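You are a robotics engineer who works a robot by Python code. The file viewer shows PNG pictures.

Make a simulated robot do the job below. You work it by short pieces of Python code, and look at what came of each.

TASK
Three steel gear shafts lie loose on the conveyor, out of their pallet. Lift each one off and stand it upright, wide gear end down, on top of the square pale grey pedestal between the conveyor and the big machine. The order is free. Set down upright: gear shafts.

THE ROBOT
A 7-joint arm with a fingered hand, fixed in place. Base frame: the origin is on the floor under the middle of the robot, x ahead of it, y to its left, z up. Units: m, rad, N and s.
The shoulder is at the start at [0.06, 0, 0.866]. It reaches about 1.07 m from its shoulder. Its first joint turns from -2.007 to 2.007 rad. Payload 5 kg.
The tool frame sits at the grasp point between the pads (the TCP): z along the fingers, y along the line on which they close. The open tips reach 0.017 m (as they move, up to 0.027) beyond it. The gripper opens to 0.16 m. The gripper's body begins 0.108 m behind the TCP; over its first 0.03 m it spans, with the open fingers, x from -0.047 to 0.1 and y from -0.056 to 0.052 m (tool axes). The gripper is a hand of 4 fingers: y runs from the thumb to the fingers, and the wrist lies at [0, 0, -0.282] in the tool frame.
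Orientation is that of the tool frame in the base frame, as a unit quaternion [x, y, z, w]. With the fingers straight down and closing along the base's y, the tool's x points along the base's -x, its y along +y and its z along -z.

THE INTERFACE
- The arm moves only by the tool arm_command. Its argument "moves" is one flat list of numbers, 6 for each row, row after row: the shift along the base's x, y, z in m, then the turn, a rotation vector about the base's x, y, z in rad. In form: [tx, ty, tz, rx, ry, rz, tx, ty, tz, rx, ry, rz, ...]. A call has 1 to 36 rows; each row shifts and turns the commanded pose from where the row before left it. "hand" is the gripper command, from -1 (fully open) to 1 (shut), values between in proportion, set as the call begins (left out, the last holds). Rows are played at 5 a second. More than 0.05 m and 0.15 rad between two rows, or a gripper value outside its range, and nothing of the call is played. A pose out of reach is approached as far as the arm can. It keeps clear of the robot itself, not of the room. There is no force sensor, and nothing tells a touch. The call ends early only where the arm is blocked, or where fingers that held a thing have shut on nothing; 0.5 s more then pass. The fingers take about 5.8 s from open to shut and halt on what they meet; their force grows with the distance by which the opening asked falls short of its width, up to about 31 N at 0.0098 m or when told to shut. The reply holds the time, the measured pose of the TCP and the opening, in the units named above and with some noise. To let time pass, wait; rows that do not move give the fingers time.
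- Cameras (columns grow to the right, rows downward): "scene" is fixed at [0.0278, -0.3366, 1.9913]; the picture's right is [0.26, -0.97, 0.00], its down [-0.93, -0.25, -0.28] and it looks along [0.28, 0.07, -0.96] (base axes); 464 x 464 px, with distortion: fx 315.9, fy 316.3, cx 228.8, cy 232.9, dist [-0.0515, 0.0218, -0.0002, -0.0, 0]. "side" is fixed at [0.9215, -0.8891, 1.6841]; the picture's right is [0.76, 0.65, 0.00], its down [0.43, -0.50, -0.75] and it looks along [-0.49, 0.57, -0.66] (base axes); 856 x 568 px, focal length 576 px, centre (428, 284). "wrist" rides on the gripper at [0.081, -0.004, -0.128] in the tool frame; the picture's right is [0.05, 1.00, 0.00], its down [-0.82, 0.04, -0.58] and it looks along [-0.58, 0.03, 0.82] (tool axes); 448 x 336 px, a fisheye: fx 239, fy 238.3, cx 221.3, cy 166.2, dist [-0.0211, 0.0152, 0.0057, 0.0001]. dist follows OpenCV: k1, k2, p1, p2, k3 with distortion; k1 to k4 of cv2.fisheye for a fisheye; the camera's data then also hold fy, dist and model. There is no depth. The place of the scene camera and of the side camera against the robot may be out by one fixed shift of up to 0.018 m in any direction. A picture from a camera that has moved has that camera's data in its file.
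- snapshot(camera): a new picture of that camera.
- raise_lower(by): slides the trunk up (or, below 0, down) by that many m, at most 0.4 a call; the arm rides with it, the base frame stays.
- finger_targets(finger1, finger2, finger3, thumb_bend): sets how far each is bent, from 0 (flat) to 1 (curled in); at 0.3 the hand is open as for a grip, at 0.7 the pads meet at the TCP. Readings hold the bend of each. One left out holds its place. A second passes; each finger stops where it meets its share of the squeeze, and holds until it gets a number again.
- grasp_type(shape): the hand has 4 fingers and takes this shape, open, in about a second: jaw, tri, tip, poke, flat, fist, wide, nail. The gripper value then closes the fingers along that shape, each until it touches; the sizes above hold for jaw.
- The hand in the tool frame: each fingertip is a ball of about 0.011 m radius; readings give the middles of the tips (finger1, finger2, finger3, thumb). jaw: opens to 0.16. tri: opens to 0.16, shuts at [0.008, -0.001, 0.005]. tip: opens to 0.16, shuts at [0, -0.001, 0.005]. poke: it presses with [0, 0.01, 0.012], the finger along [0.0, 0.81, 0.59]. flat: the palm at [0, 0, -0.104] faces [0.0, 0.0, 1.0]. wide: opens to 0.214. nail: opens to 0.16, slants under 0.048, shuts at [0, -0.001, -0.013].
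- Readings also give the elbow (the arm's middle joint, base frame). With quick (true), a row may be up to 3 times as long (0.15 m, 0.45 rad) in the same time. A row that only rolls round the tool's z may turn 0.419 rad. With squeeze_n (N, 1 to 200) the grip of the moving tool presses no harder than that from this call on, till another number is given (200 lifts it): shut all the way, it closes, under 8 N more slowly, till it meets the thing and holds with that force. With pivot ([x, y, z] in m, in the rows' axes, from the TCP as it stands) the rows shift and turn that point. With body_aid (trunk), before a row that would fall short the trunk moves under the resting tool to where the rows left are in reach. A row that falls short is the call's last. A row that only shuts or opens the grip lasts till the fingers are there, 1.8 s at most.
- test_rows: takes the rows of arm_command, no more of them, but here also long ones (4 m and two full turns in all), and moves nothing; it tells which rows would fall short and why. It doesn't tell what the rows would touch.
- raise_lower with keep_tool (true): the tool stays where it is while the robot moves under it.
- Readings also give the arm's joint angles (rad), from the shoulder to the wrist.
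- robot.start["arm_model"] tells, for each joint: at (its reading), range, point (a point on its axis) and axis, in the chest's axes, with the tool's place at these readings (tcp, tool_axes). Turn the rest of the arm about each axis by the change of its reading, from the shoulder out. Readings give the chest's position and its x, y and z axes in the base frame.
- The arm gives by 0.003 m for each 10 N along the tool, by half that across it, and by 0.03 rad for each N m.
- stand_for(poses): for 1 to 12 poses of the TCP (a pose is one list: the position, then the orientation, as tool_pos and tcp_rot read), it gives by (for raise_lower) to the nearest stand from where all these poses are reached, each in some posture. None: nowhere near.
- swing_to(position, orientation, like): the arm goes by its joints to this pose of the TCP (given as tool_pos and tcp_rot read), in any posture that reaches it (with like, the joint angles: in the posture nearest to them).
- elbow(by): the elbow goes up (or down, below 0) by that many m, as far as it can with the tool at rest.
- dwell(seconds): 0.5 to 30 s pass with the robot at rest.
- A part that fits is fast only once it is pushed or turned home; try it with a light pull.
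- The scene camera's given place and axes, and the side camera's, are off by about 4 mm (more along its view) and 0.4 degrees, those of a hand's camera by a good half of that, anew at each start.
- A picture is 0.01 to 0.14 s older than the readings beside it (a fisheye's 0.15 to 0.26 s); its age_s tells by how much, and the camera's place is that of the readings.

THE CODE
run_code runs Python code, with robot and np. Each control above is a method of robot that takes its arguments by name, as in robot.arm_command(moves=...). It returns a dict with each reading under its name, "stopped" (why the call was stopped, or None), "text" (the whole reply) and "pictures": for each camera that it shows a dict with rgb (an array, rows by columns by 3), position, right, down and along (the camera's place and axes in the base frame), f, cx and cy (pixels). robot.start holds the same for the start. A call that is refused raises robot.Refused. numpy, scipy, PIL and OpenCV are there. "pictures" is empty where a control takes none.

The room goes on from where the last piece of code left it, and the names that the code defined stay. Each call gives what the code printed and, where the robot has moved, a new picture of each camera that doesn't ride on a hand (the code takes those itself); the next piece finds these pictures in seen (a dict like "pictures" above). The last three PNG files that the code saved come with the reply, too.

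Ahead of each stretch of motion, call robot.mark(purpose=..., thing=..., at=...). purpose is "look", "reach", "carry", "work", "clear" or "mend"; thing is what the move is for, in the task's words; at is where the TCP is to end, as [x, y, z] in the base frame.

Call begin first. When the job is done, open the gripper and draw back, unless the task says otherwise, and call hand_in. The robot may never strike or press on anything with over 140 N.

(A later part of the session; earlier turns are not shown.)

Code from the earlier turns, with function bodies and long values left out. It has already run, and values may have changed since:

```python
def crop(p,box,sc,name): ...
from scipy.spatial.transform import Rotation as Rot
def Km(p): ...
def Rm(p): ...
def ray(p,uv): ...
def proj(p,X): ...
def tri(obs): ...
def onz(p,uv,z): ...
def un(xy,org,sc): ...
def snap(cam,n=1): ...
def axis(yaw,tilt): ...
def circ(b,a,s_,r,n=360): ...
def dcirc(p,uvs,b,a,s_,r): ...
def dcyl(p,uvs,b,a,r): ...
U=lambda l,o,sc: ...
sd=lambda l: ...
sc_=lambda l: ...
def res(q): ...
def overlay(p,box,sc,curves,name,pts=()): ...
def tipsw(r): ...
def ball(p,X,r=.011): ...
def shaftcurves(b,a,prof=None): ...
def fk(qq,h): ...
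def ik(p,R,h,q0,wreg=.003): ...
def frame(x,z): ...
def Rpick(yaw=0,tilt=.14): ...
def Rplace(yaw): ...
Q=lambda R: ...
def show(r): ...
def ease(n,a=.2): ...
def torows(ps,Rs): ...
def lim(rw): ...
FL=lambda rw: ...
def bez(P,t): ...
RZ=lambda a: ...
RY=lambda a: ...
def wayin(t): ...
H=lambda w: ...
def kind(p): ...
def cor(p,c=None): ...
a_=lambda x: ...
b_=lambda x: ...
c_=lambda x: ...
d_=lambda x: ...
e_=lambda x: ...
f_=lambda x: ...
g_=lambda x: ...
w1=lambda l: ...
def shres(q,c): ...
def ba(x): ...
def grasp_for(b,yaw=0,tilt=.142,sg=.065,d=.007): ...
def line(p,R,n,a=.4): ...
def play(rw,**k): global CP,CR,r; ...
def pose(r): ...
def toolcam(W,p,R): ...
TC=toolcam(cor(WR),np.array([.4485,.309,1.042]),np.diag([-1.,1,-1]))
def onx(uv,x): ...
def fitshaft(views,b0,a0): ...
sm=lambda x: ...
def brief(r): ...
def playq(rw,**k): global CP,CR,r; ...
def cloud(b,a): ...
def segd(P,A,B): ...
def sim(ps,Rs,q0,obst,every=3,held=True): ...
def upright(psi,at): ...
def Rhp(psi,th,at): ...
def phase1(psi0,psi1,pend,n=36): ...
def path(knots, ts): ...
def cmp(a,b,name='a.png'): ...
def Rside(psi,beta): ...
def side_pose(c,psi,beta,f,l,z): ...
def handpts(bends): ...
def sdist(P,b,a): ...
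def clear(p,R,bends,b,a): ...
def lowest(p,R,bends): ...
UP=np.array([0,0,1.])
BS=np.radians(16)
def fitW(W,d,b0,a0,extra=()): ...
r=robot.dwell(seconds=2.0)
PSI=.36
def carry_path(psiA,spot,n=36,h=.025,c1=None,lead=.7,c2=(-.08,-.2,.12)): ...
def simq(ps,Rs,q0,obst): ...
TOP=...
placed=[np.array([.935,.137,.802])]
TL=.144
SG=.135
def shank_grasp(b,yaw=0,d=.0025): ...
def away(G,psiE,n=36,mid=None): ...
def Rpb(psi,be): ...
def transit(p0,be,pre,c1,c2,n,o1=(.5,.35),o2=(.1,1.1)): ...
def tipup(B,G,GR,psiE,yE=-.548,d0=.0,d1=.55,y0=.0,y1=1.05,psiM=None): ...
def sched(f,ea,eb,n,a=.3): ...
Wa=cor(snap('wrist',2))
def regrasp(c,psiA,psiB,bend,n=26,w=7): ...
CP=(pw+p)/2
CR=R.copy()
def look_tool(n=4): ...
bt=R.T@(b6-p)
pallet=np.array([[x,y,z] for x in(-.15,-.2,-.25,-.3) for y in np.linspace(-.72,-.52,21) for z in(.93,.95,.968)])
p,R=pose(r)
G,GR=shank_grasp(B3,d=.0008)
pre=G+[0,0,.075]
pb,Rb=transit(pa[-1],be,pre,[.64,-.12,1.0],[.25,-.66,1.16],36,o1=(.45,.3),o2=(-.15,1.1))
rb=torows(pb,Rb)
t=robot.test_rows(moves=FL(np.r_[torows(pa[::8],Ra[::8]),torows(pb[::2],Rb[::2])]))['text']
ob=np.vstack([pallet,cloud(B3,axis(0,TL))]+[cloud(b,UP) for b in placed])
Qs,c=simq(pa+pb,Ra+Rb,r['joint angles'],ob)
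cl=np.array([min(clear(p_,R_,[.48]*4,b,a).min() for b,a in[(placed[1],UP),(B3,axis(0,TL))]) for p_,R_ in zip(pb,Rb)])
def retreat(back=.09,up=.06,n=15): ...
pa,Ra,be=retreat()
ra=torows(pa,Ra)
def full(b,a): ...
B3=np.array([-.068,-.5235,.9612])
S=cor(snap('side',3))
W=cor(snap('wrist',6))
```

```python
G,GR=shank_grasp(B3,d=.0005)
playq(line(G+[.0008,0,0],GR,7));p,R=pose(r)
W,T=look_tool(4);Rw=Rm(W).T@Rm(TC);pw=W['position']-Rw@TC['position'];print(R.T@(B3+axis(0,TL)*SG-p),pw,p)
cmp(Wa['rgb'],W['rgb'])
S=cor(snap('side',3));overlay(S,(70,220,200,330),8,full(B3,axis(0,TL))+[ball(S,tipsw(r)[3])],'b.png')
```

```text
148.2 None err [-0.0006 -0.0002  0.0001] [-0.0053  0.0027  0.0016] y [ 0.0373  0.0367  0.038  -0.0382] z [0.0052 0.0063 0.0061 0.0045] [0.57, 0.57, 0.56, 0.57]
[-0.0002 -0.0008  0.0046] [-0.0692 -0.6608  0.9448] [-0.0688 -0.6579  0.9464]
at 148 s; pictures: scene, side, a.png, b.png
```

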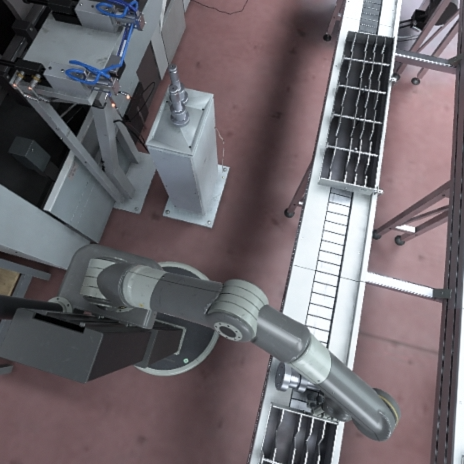

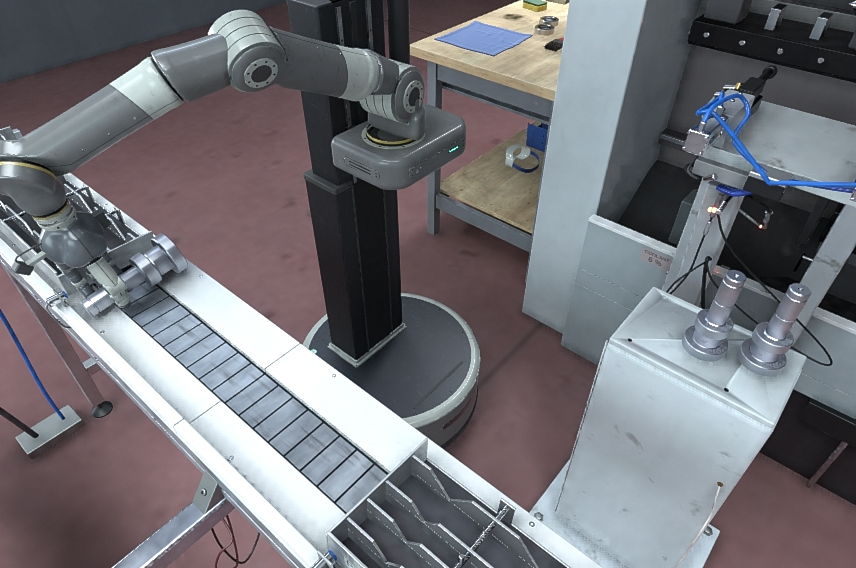

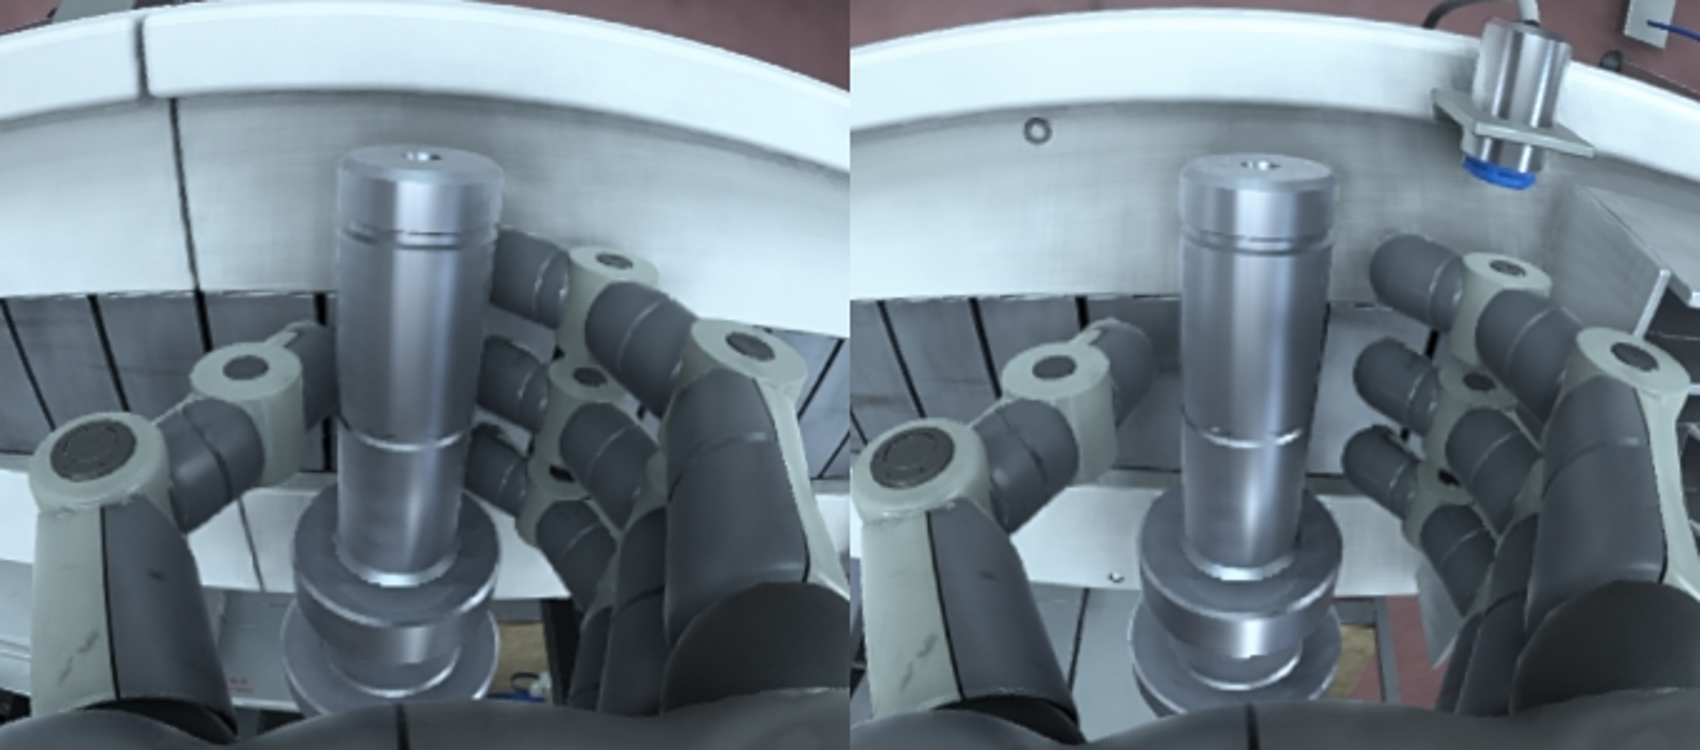

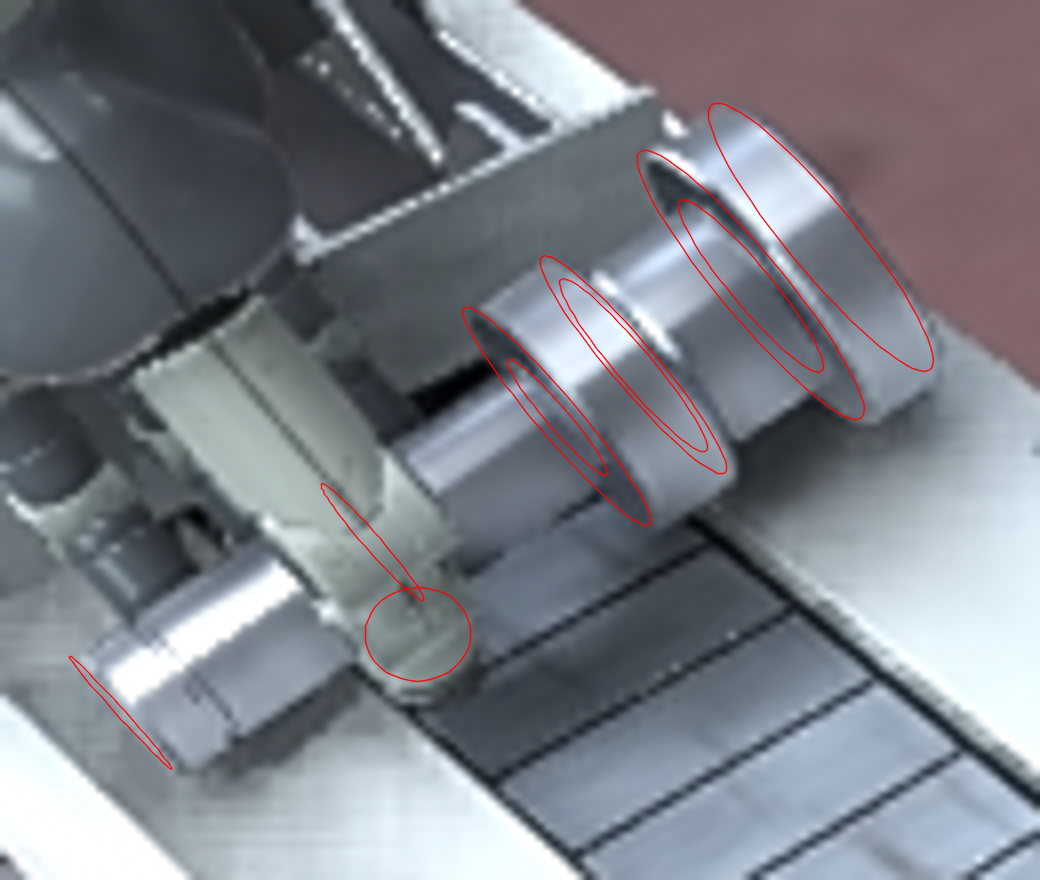

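```python
playq([[.0003,0,-.0007,0,0,0]]*2+[[0]*6]*4,hand=1)
y=np.array(r['fingertips'])[:,1]
if y[1]-y[3]>.0545: playq(np.zeros((1,6)))
Wa3,T=look_tool(2);pg,Rg=pose(r);bt=Rg.T@(B3-pg);at=Rg.T@axis(0,TL);print(bt,at)
f3=tipup(B3,pg,GR,yE=-.549,psiE=-.82,psiM=-.33,y0=-.11,y1=.3,d0=.08,d1=.58)
pp=[f3(e) for e in sched(f3,-TL,.7,35,.25)];ps=[x[0]+(CP-pg)*(1-sm(i/6)) for i,x in enumerate(pp)];Rs=[x[1] for x in pp];Rs[0]=CR
rw=torows(ps,Rs);t=robot.test_rows(moves=FL(rw))['text'];print(lim(rw),t,rw[:8,2])
pq=[f3(e) for e in sched(f3,.7,np.pi/2,20,.38)];ps2=[x[0]+UP*.001*sm(i/10) for i,x in enumerate(pq)];Rs2=[x[1] for x in pq];rw2=torows(ps2,Rs2)
t2=robot.test_rows(moves=FL(np.r_[torows(ps[::5],Rs[::5]),rw2]))['text'];print(t2)
Qs,c=simq(ps+ps2,Rs+Rs2,r['joint angles'],pallet)
print('min x of fingers',min((p_+np.vstack(handpts(r['bend'])[:4])[:,:3]@R_.T)[:,0].min() for p_,R_ in zip(ps,Rs)),'shaft',min(cloud(x[2],x[3])[:,0].min() for x in pp))
cmp(Wa['rgb'],Wa3['rgb'])
```

```text
150.9 None err [-0.0001 -0.0004 -0.0005] [-0.0067  0.0041  0.0017] y [ 0.025   0.0239  0.0241 -0.028 ] z [0.0061 0.0061 0.0064 0.0046] [0.63, 0.63, 0.63, 0.62]
[-0.1356  0.0001  0.0018] [1.     0.0011 0.0067]
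drag 0.16282465118702966 end [ 0.0529 -0.549   0.9173]
(35, np.float64(0.0124), np.float64(0.073)) every row is in reach
fingertips at the last pose, as now bent (base frame): [[0.169, -0.636, 1.054], [0.148, -0.627, 1.035], [0.126, -0.62, 1.015], [0.163, -0.578, 1.036]] [0.0009 0.0028 0.0045 0.0032 0.0026 0.0024 0.0022 0.0024]
every row is in reach
fingertips at the last pose, as now bent (base frame): [[0.036, -0.568, 1.084], [0.037, -0.567, 1.054], [0.037, -0.567, 1.024], [0.074, -0.531, 1.054]]
qmin [ 1.42  0.52 -0.52  1.06 -0.05  1.01 -2.  ] qmax [1.95 1.01 0.17 2.24 1.3  1.96 0.73] dq 0.103 clear [ 0.047  0.087  0.123 -0.   ]
min x of fingers -0.12092592592592594 shaft -0.1093742857577483
at 151 s; pictures: scene, side, a.png
```

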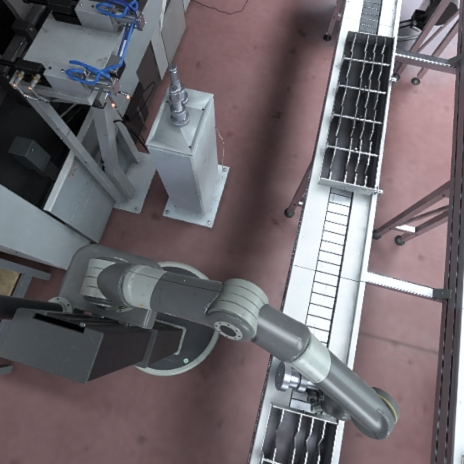

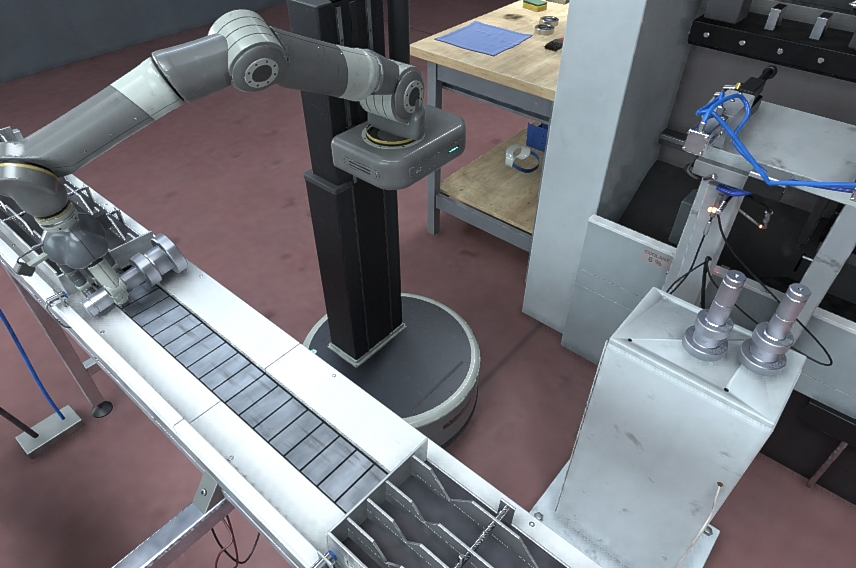

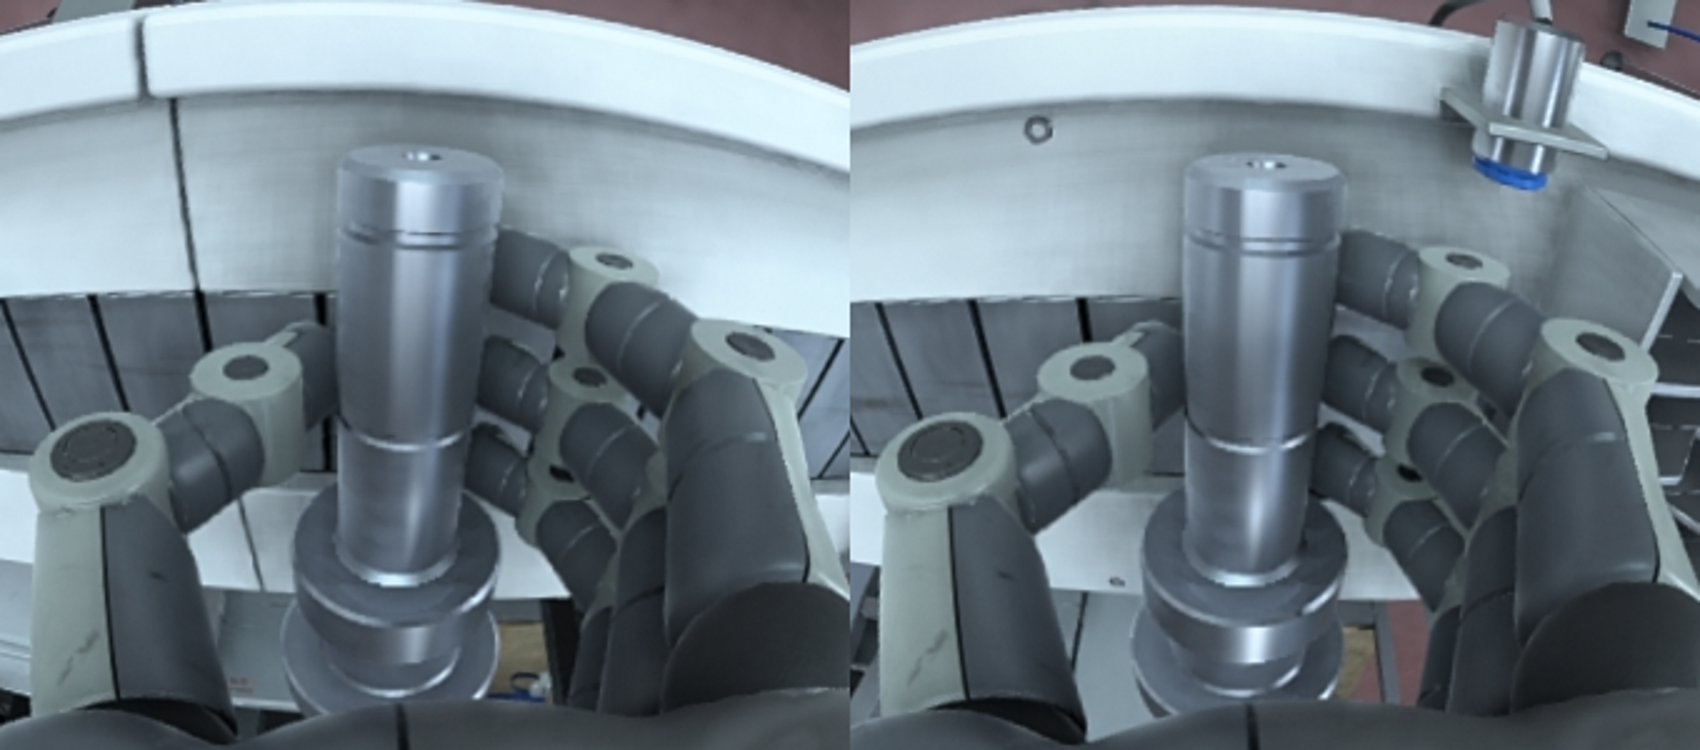

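```python
robot.mark(purpose="carry",thing="third gear shaft",at=FL(ps2[-1]))
playq(rw);print(r['joint angles'])
W,T=look_tool(2);cmp(Wa3['rgb'],W['rgb']);Wb3=W
p,R=pose(r);S=cor(snap('side',2));overlay(S,(90,190,260,350),6,full(p+R@bt,R@at),'b.png');print(p+R@bt,f3(.7)[2])
```

```text
158.2 None err [-0.0013 -0.0023  0.0008] [-0.0041 -0.0012 -0.0051] y [ 0.024   0.0239  0.0241 -0.028 ] z [0.0059 0.0061 0.0064 0.0046] [0.63, 0.63, 0.63, 0.62]
[1.709, 0.517, -0.012, 1.766, 0.613, 1.103, -0.707]
[ 0.0544 -0.5725  0.9513] [ 0.0559 -0.5706  0.9489]
at 158 s; pictures: scene, side, a.png, b.png
```

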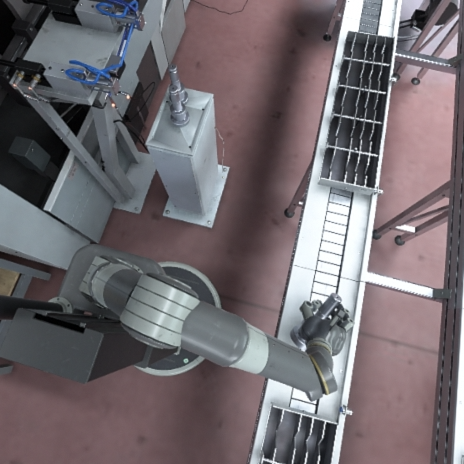

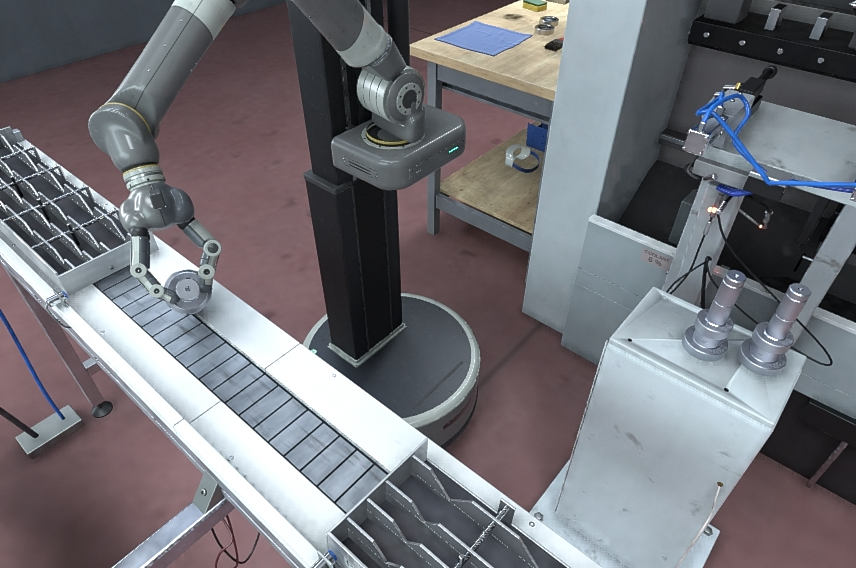

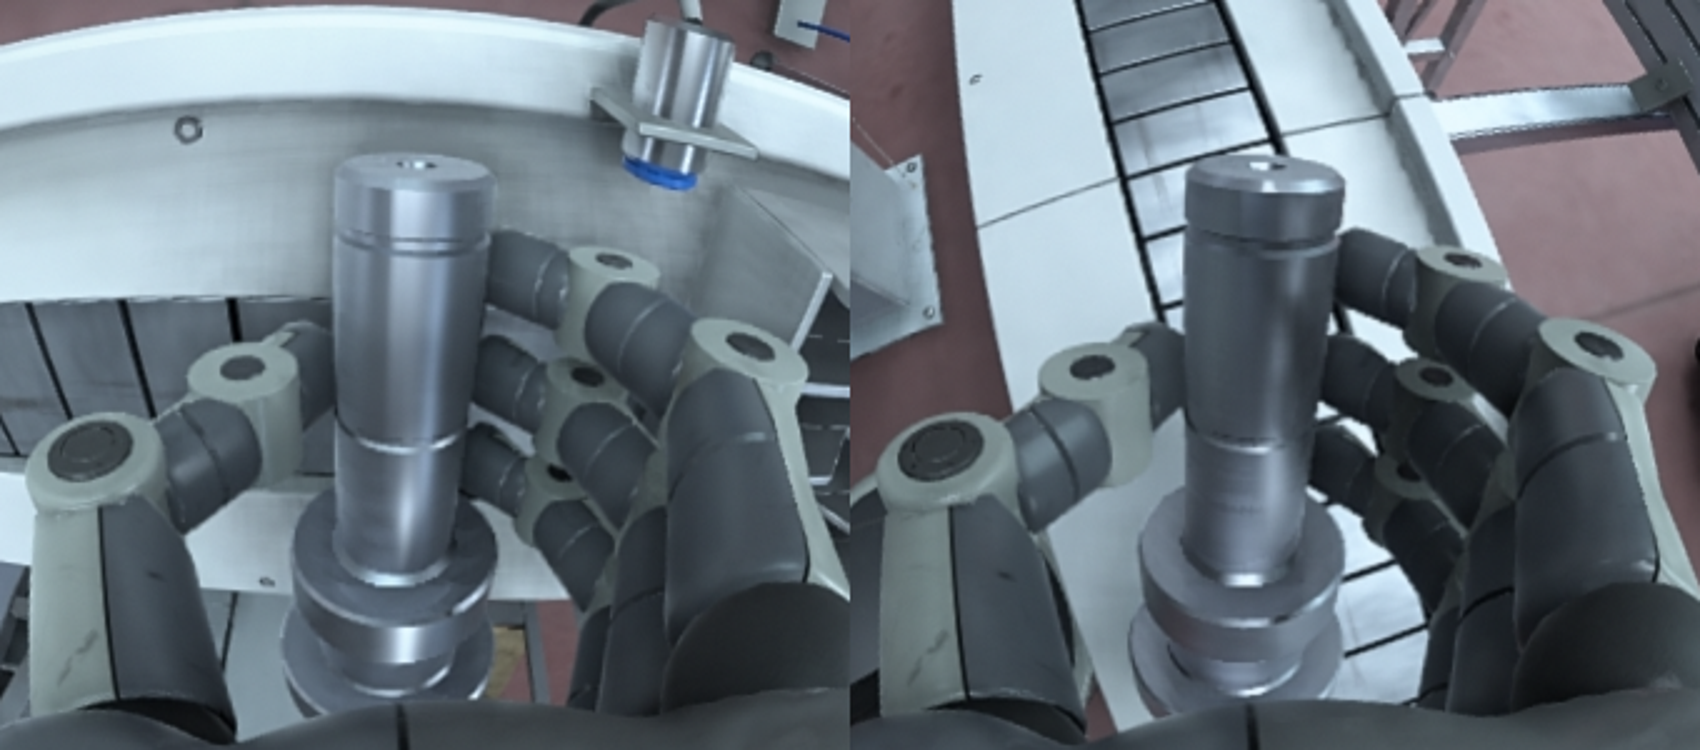

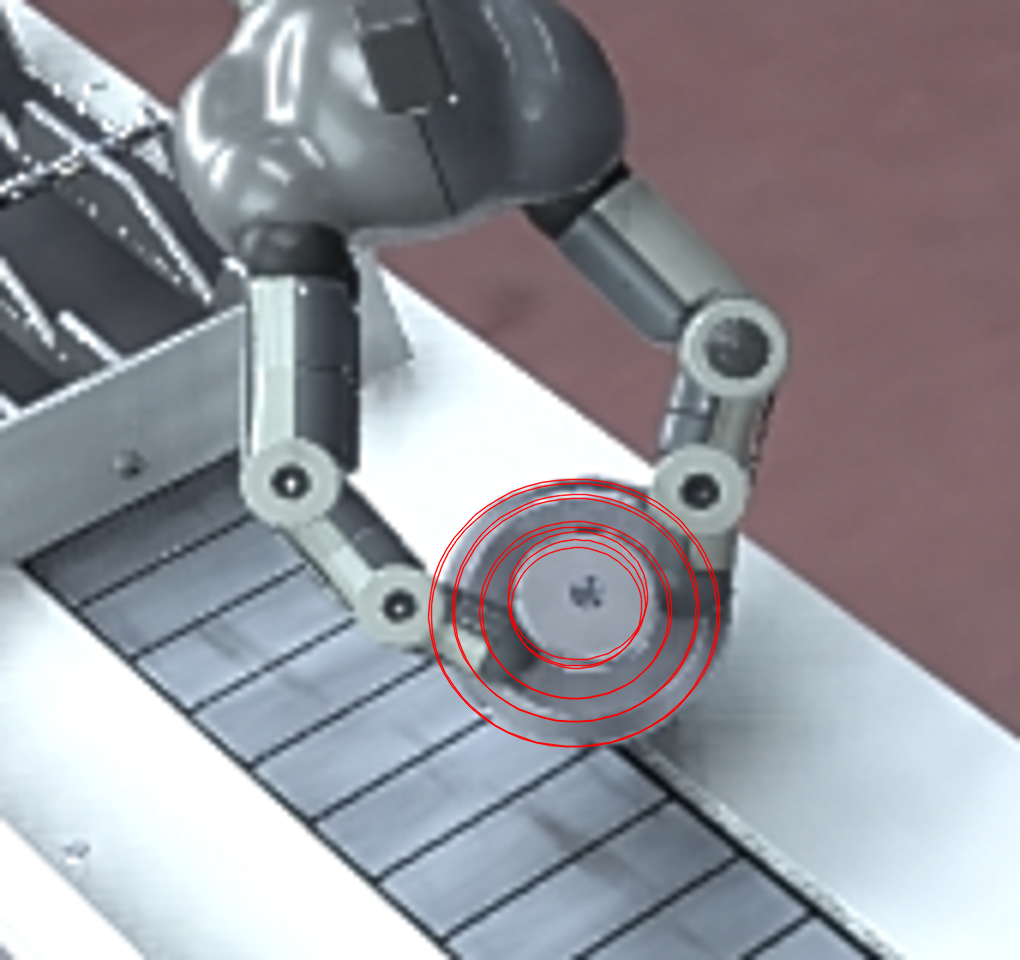

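```python
ps2=[x[0]-UP*.0022*sm(i/8) for i,x in enumerate(pq)];rw2=torows(ps2,Rs2)
t=robot.test_rows(moves=FL(rw2))['text'];print(t)
if t.startswith('every'):
    playq(rw2);print(r['joint angles'])
    W,T=look_tool(3);cmp(Wb3['rgb'],W['rgb'])
    p,R=pose(r);print(p+R@bt,R@at);S=cor(snap('side',2));overlay(S,(130,190,270,330),7,full(p+R@bt,R@at),'b.png')
```

```text
every row is in reach
fingertips at the last pose, as now bent (base frame): [[0.037, -0.567, 1.08], [0.037, -0.568, 1.05], [0.037, -0.568, 1.02], [0.074, -0.531, 1.05]]
161.5 stopped in row 15: the held thing left the tool; the commanded pose is now the measured one err [ 0.0169 -0.0192  0.0043] [0.123  0.1336 0.1146] y [ 0.0127  0.0139  0.0189 -0.0135] z [0.0054 0.0057 0.0064 0.0027] [0.69, 0.68, 0.66, 0.69]
[1.681, 0.672, -0.424, 2.147, 1.232, 1.878, -1.752]
[ 0.0505 -0.5517  0.9213] [ 0.1439 -0.1195  0.9823]
at 162 s; pictures: scene, side, a.png, b.png
```

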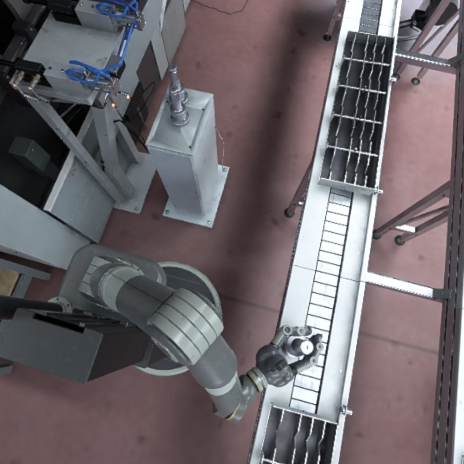

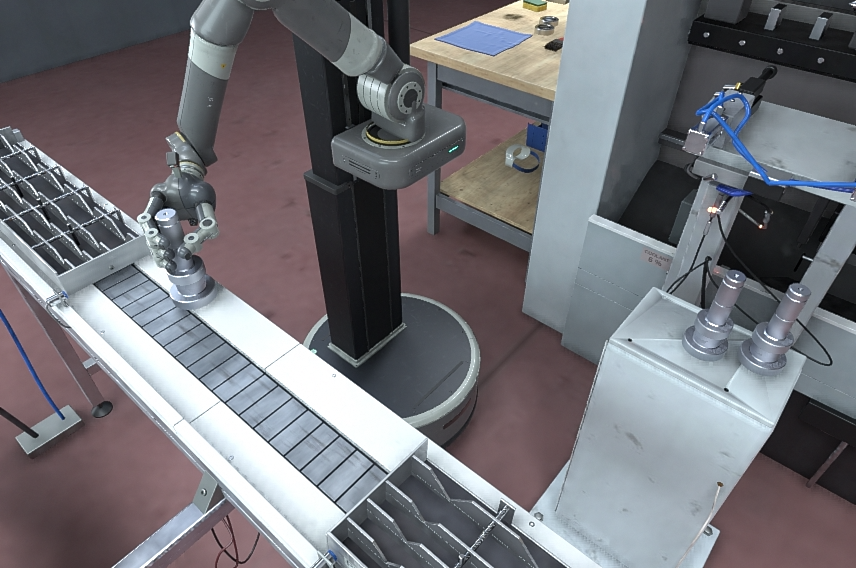

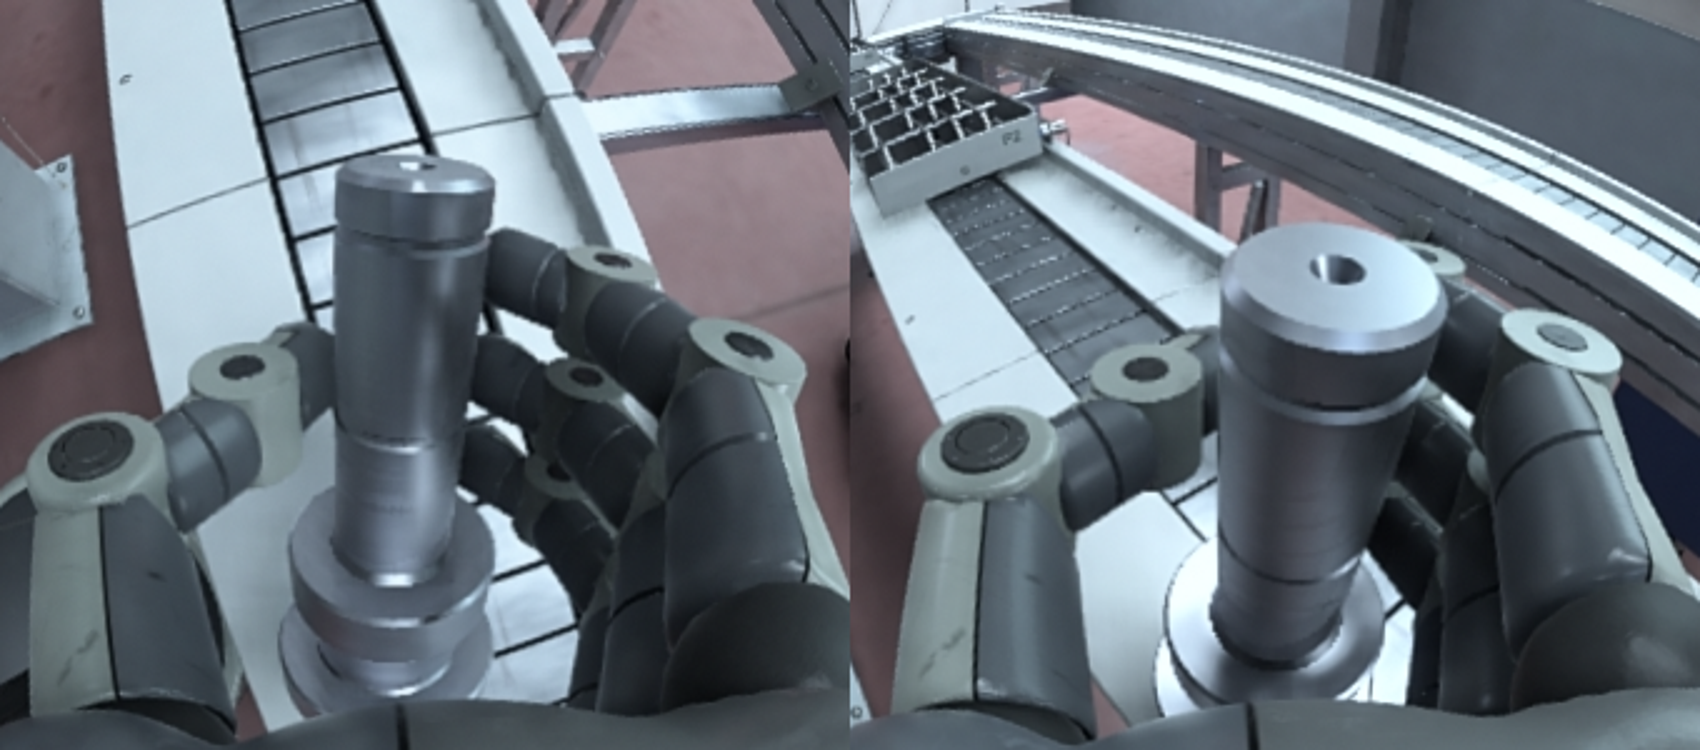

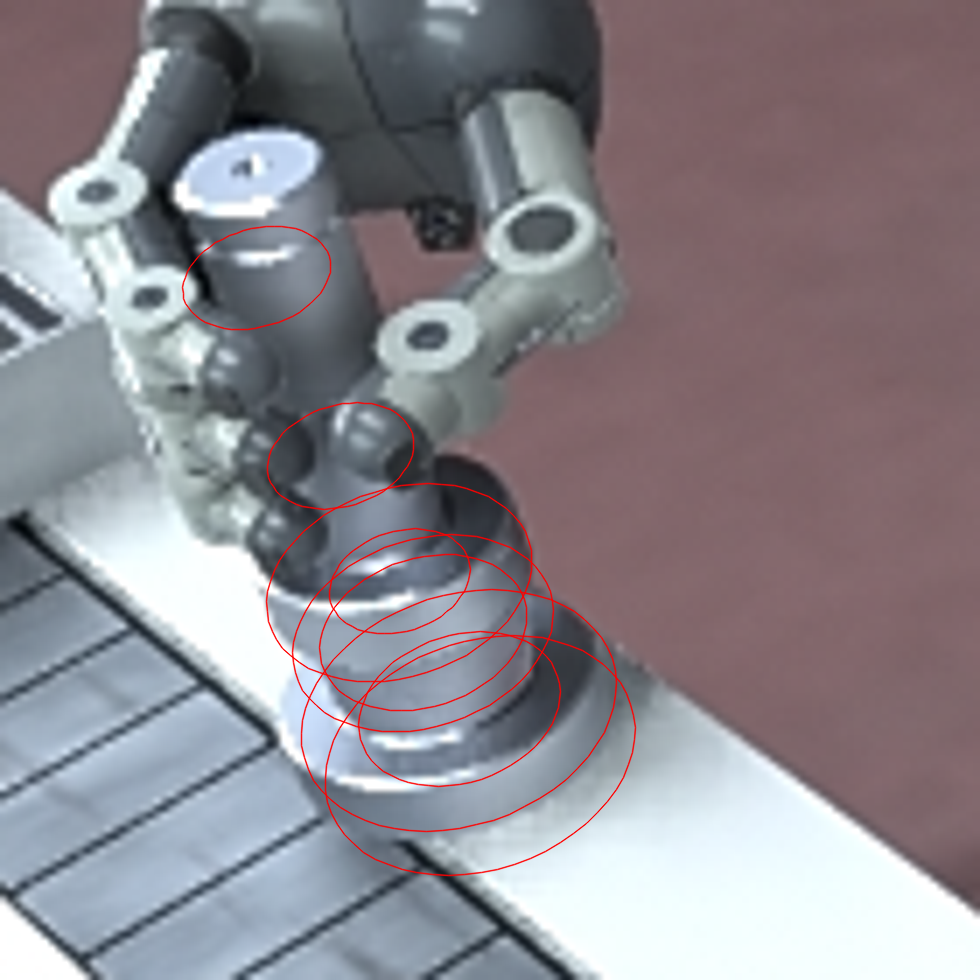

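```python
c3,a3=fitW(W,{'tipo':[(1222,280),(1260,235),(1330,223),(1410,252),(1447,305),(1400,346),(1320,346),(1250,318)],'c3':[(1167,615),(1190,560),(1372,590),(1384,625),(1200,682),(1345,690)],'sh2':[(1220,420),(1219,520),(1405,450),(1378,535)]},[.04,-.55,.919],[0,0,1],
 [(S,(130,190),7,{'tipo':[(173,192),(205,145),(275,129),(322,155),(295,197),(230,218)],'c1':[(279,712),(310,770),(400,789),(500,765),(580,700),(596,650),(570,610)],'c0':[(330,812),(410,837),(510,815),(590,750)],'c3':[(258,565),(300,603),(370,609),(470,580),(515,505),(450,455)]})])
C=cor(snap('scene',3));print(c3+a3*.19,onz(S,un((248,168),(130,190),7),1.1106))
Rw=Rm(W).T@Rm(TC);pw=W['position']-Rw@TC['position'];print(pw,p)
overlay(S,(130,190,270,330),7,full(c3,a3),'b.png');overlay(C,(260,310,340,390),12,full(c3,a3),'a.png')
print(clear(p,R,r['bend'],c3,a3))
```

```text
base [ 0.0377 -0.5538  0.9205] axis [-0.0175  0.0074  0.9998] yaw -1.972315082563042 tilt -1.551762128021682 rms 1.5307977917945592
[ 0.0343 -0.5524  1.1105] [ 0.0362 -0.5519  1.1106]
[ 0.0671 -0.5677  1.0582] [ 0.0682 -0.566   1.055 ]
[-0.002  -0.0024 -0.0009  0.0042  0.0426]
at 162 s; pictures: b.png, a.png
```

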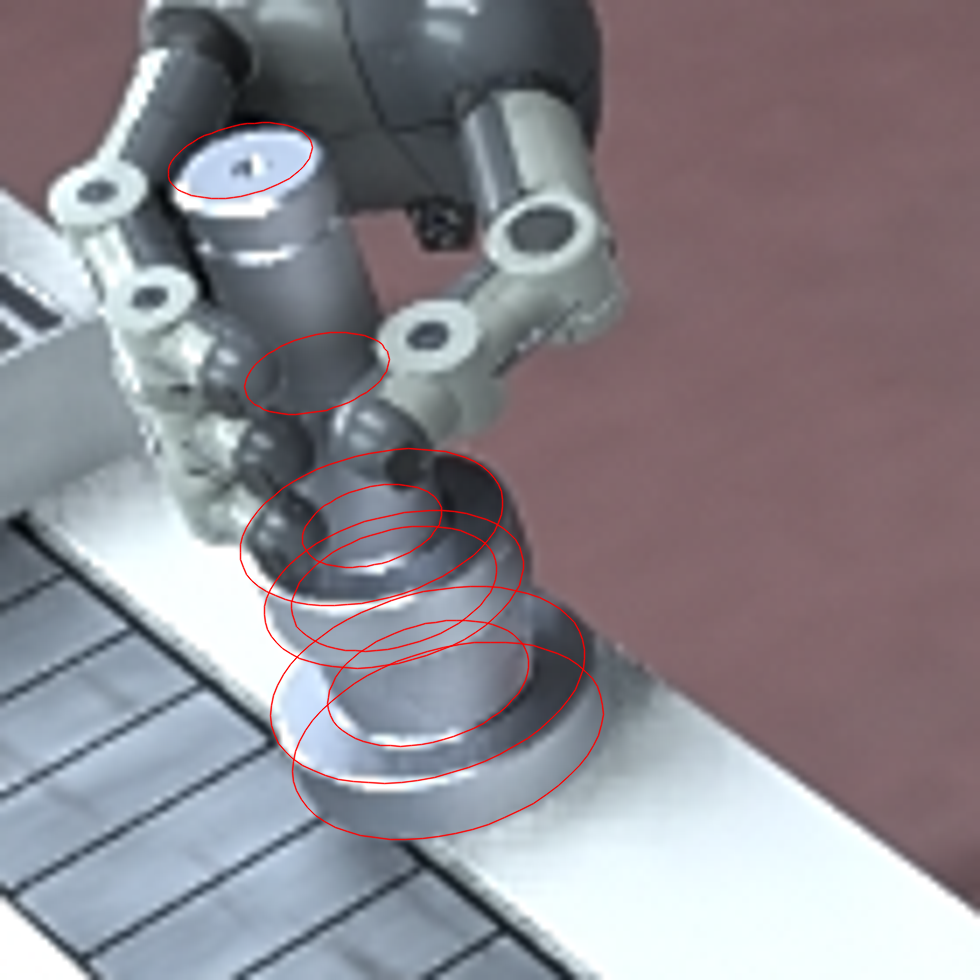

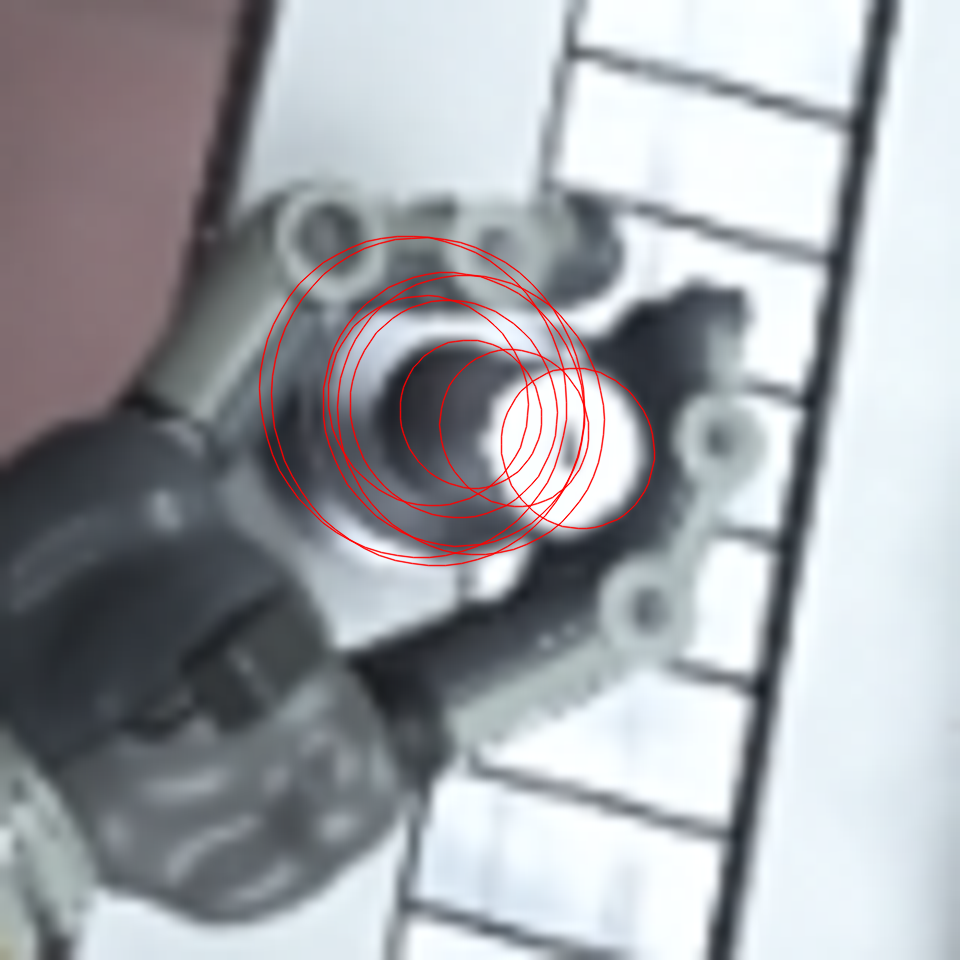

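```python
c3=np.array([.0365,-.5525,.919]);CP=p+[0,0,-.001];CR=R.copy()
psiA=np.arctan2(R[1,2],R[0,2]);psi3=-.98;be=-np.arcsin(R[2,2]);d=RZ(psiA).T@(CP-c3);print(psiA,be,d)
n=23;w_=5;dR=Rot.from_matrix(Rpb(psiA,be).T@R).as_rotvec()
V=[[psiA+(psi3-psiA)*sm((i-3)/(n-3)),be+(BS-be)*sm((i-w_)/(n-w_-1)),d[0]+(-.006-d[0])*sm((i-w_)/(n-w_-3)),d[1]+(-.001-d[1])*sm((i-1)/9),CP[2]+(.970-CP[2])*sm((i-(n-14))/14)] for i in range(n+1)]
ps,Rs=map(list,zip(*[side_pose(c3,*v) for v in V]));Rs=[R_@Rot.from_rotvec(dR*(1-sm(i/10))).as_matrix() for i,R_ in enumerate(Rs)]
cl=np.array([clear(ps[i],Rs[i],np.maximum(np.array(r['bend'])-.069*.2*max(i-1,0),.44),c3,UP).min() for i in range(n+1)]);print(cl.round(3))
rw=torows(ps,Rs);t=robot.test_rows(moves=FL(rw))['text'];print(lim(rw),t);Qs,c=simq(ps,Rs,r['joint angles'],pallet)
if t.startswith('every') and cl[6:].min()>.006 and c[:3].min()>.03:
    robot.mark(purpose="reach",thing="third gear shaft",at=FL(np.r_[ps[-1][:2],.9625]))
    playq(rw,hand=H(.105));p,R=pose(r)
    W,T=look_tool(4);S=cor(snap('side',2))
    Rw=Rm(W).T@Rm(TC);pw=W['position']-Rw@TC['position'];print(pw,p)
    overlay(W,(0,0,448,336),3,shaftcurves(c3,UP)+[ball(W,X) for X in tipsw(r)],'c.png');crop(W,(130,0,320,260),5,'a.png')
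    overlay(S,(130,180,270,320),7,shaftcurves(c3,UP)+[ball(S,X) for X in tipsw(r)],'b.png')
```

```text
-0.7053763557754402 0.18145997483127943 [0.0329 0.0103 0.135 ]
[-0.002 -0.002  0.001  0.004  0.007  0.01   0.011  0.012  0.012  0.012
  0.013  0.015  0.015  0.012  0.011  0.013  0.016  0.014  0.016  0.017
  0.013  0.012  0.011  0.011]
(23, np.float64(0.0095), np.float64(0.0223)) every row is in reach
fingertips at the last pose, as now bent (base frame): [[0.029, -0.566, 0.999], [0.023, -0.561, 0.97], [0.013, -0.558, 0.941], [0.044, -0.545, 0.971]]
qmin [ 1.65  0.65 -0.47  2.14  1.23  1.79 -1.88] qmax [ 1.68  0.77 -0.43  2.31  1.55  1.87 -1.72] dq 0.024 clear [ 0.076  0.084  0.12  -0.   ]
167.6 None err [-0.0009 -0.002   0.0014] [-0.0052  0.0019 -0.0022] y [ 0.0627  0.0616  0.0616 -0.0645] z [0.0076 0.0071 0.0078 0.0041] [0.44, 0.44, 0.44, 0.44]
[ 0.0302 -0.551   0.9733] [ 0.0314 -0.5501  0.9714]
at 168 s; pictures: scene, side, c.png, a.png, b.png
```

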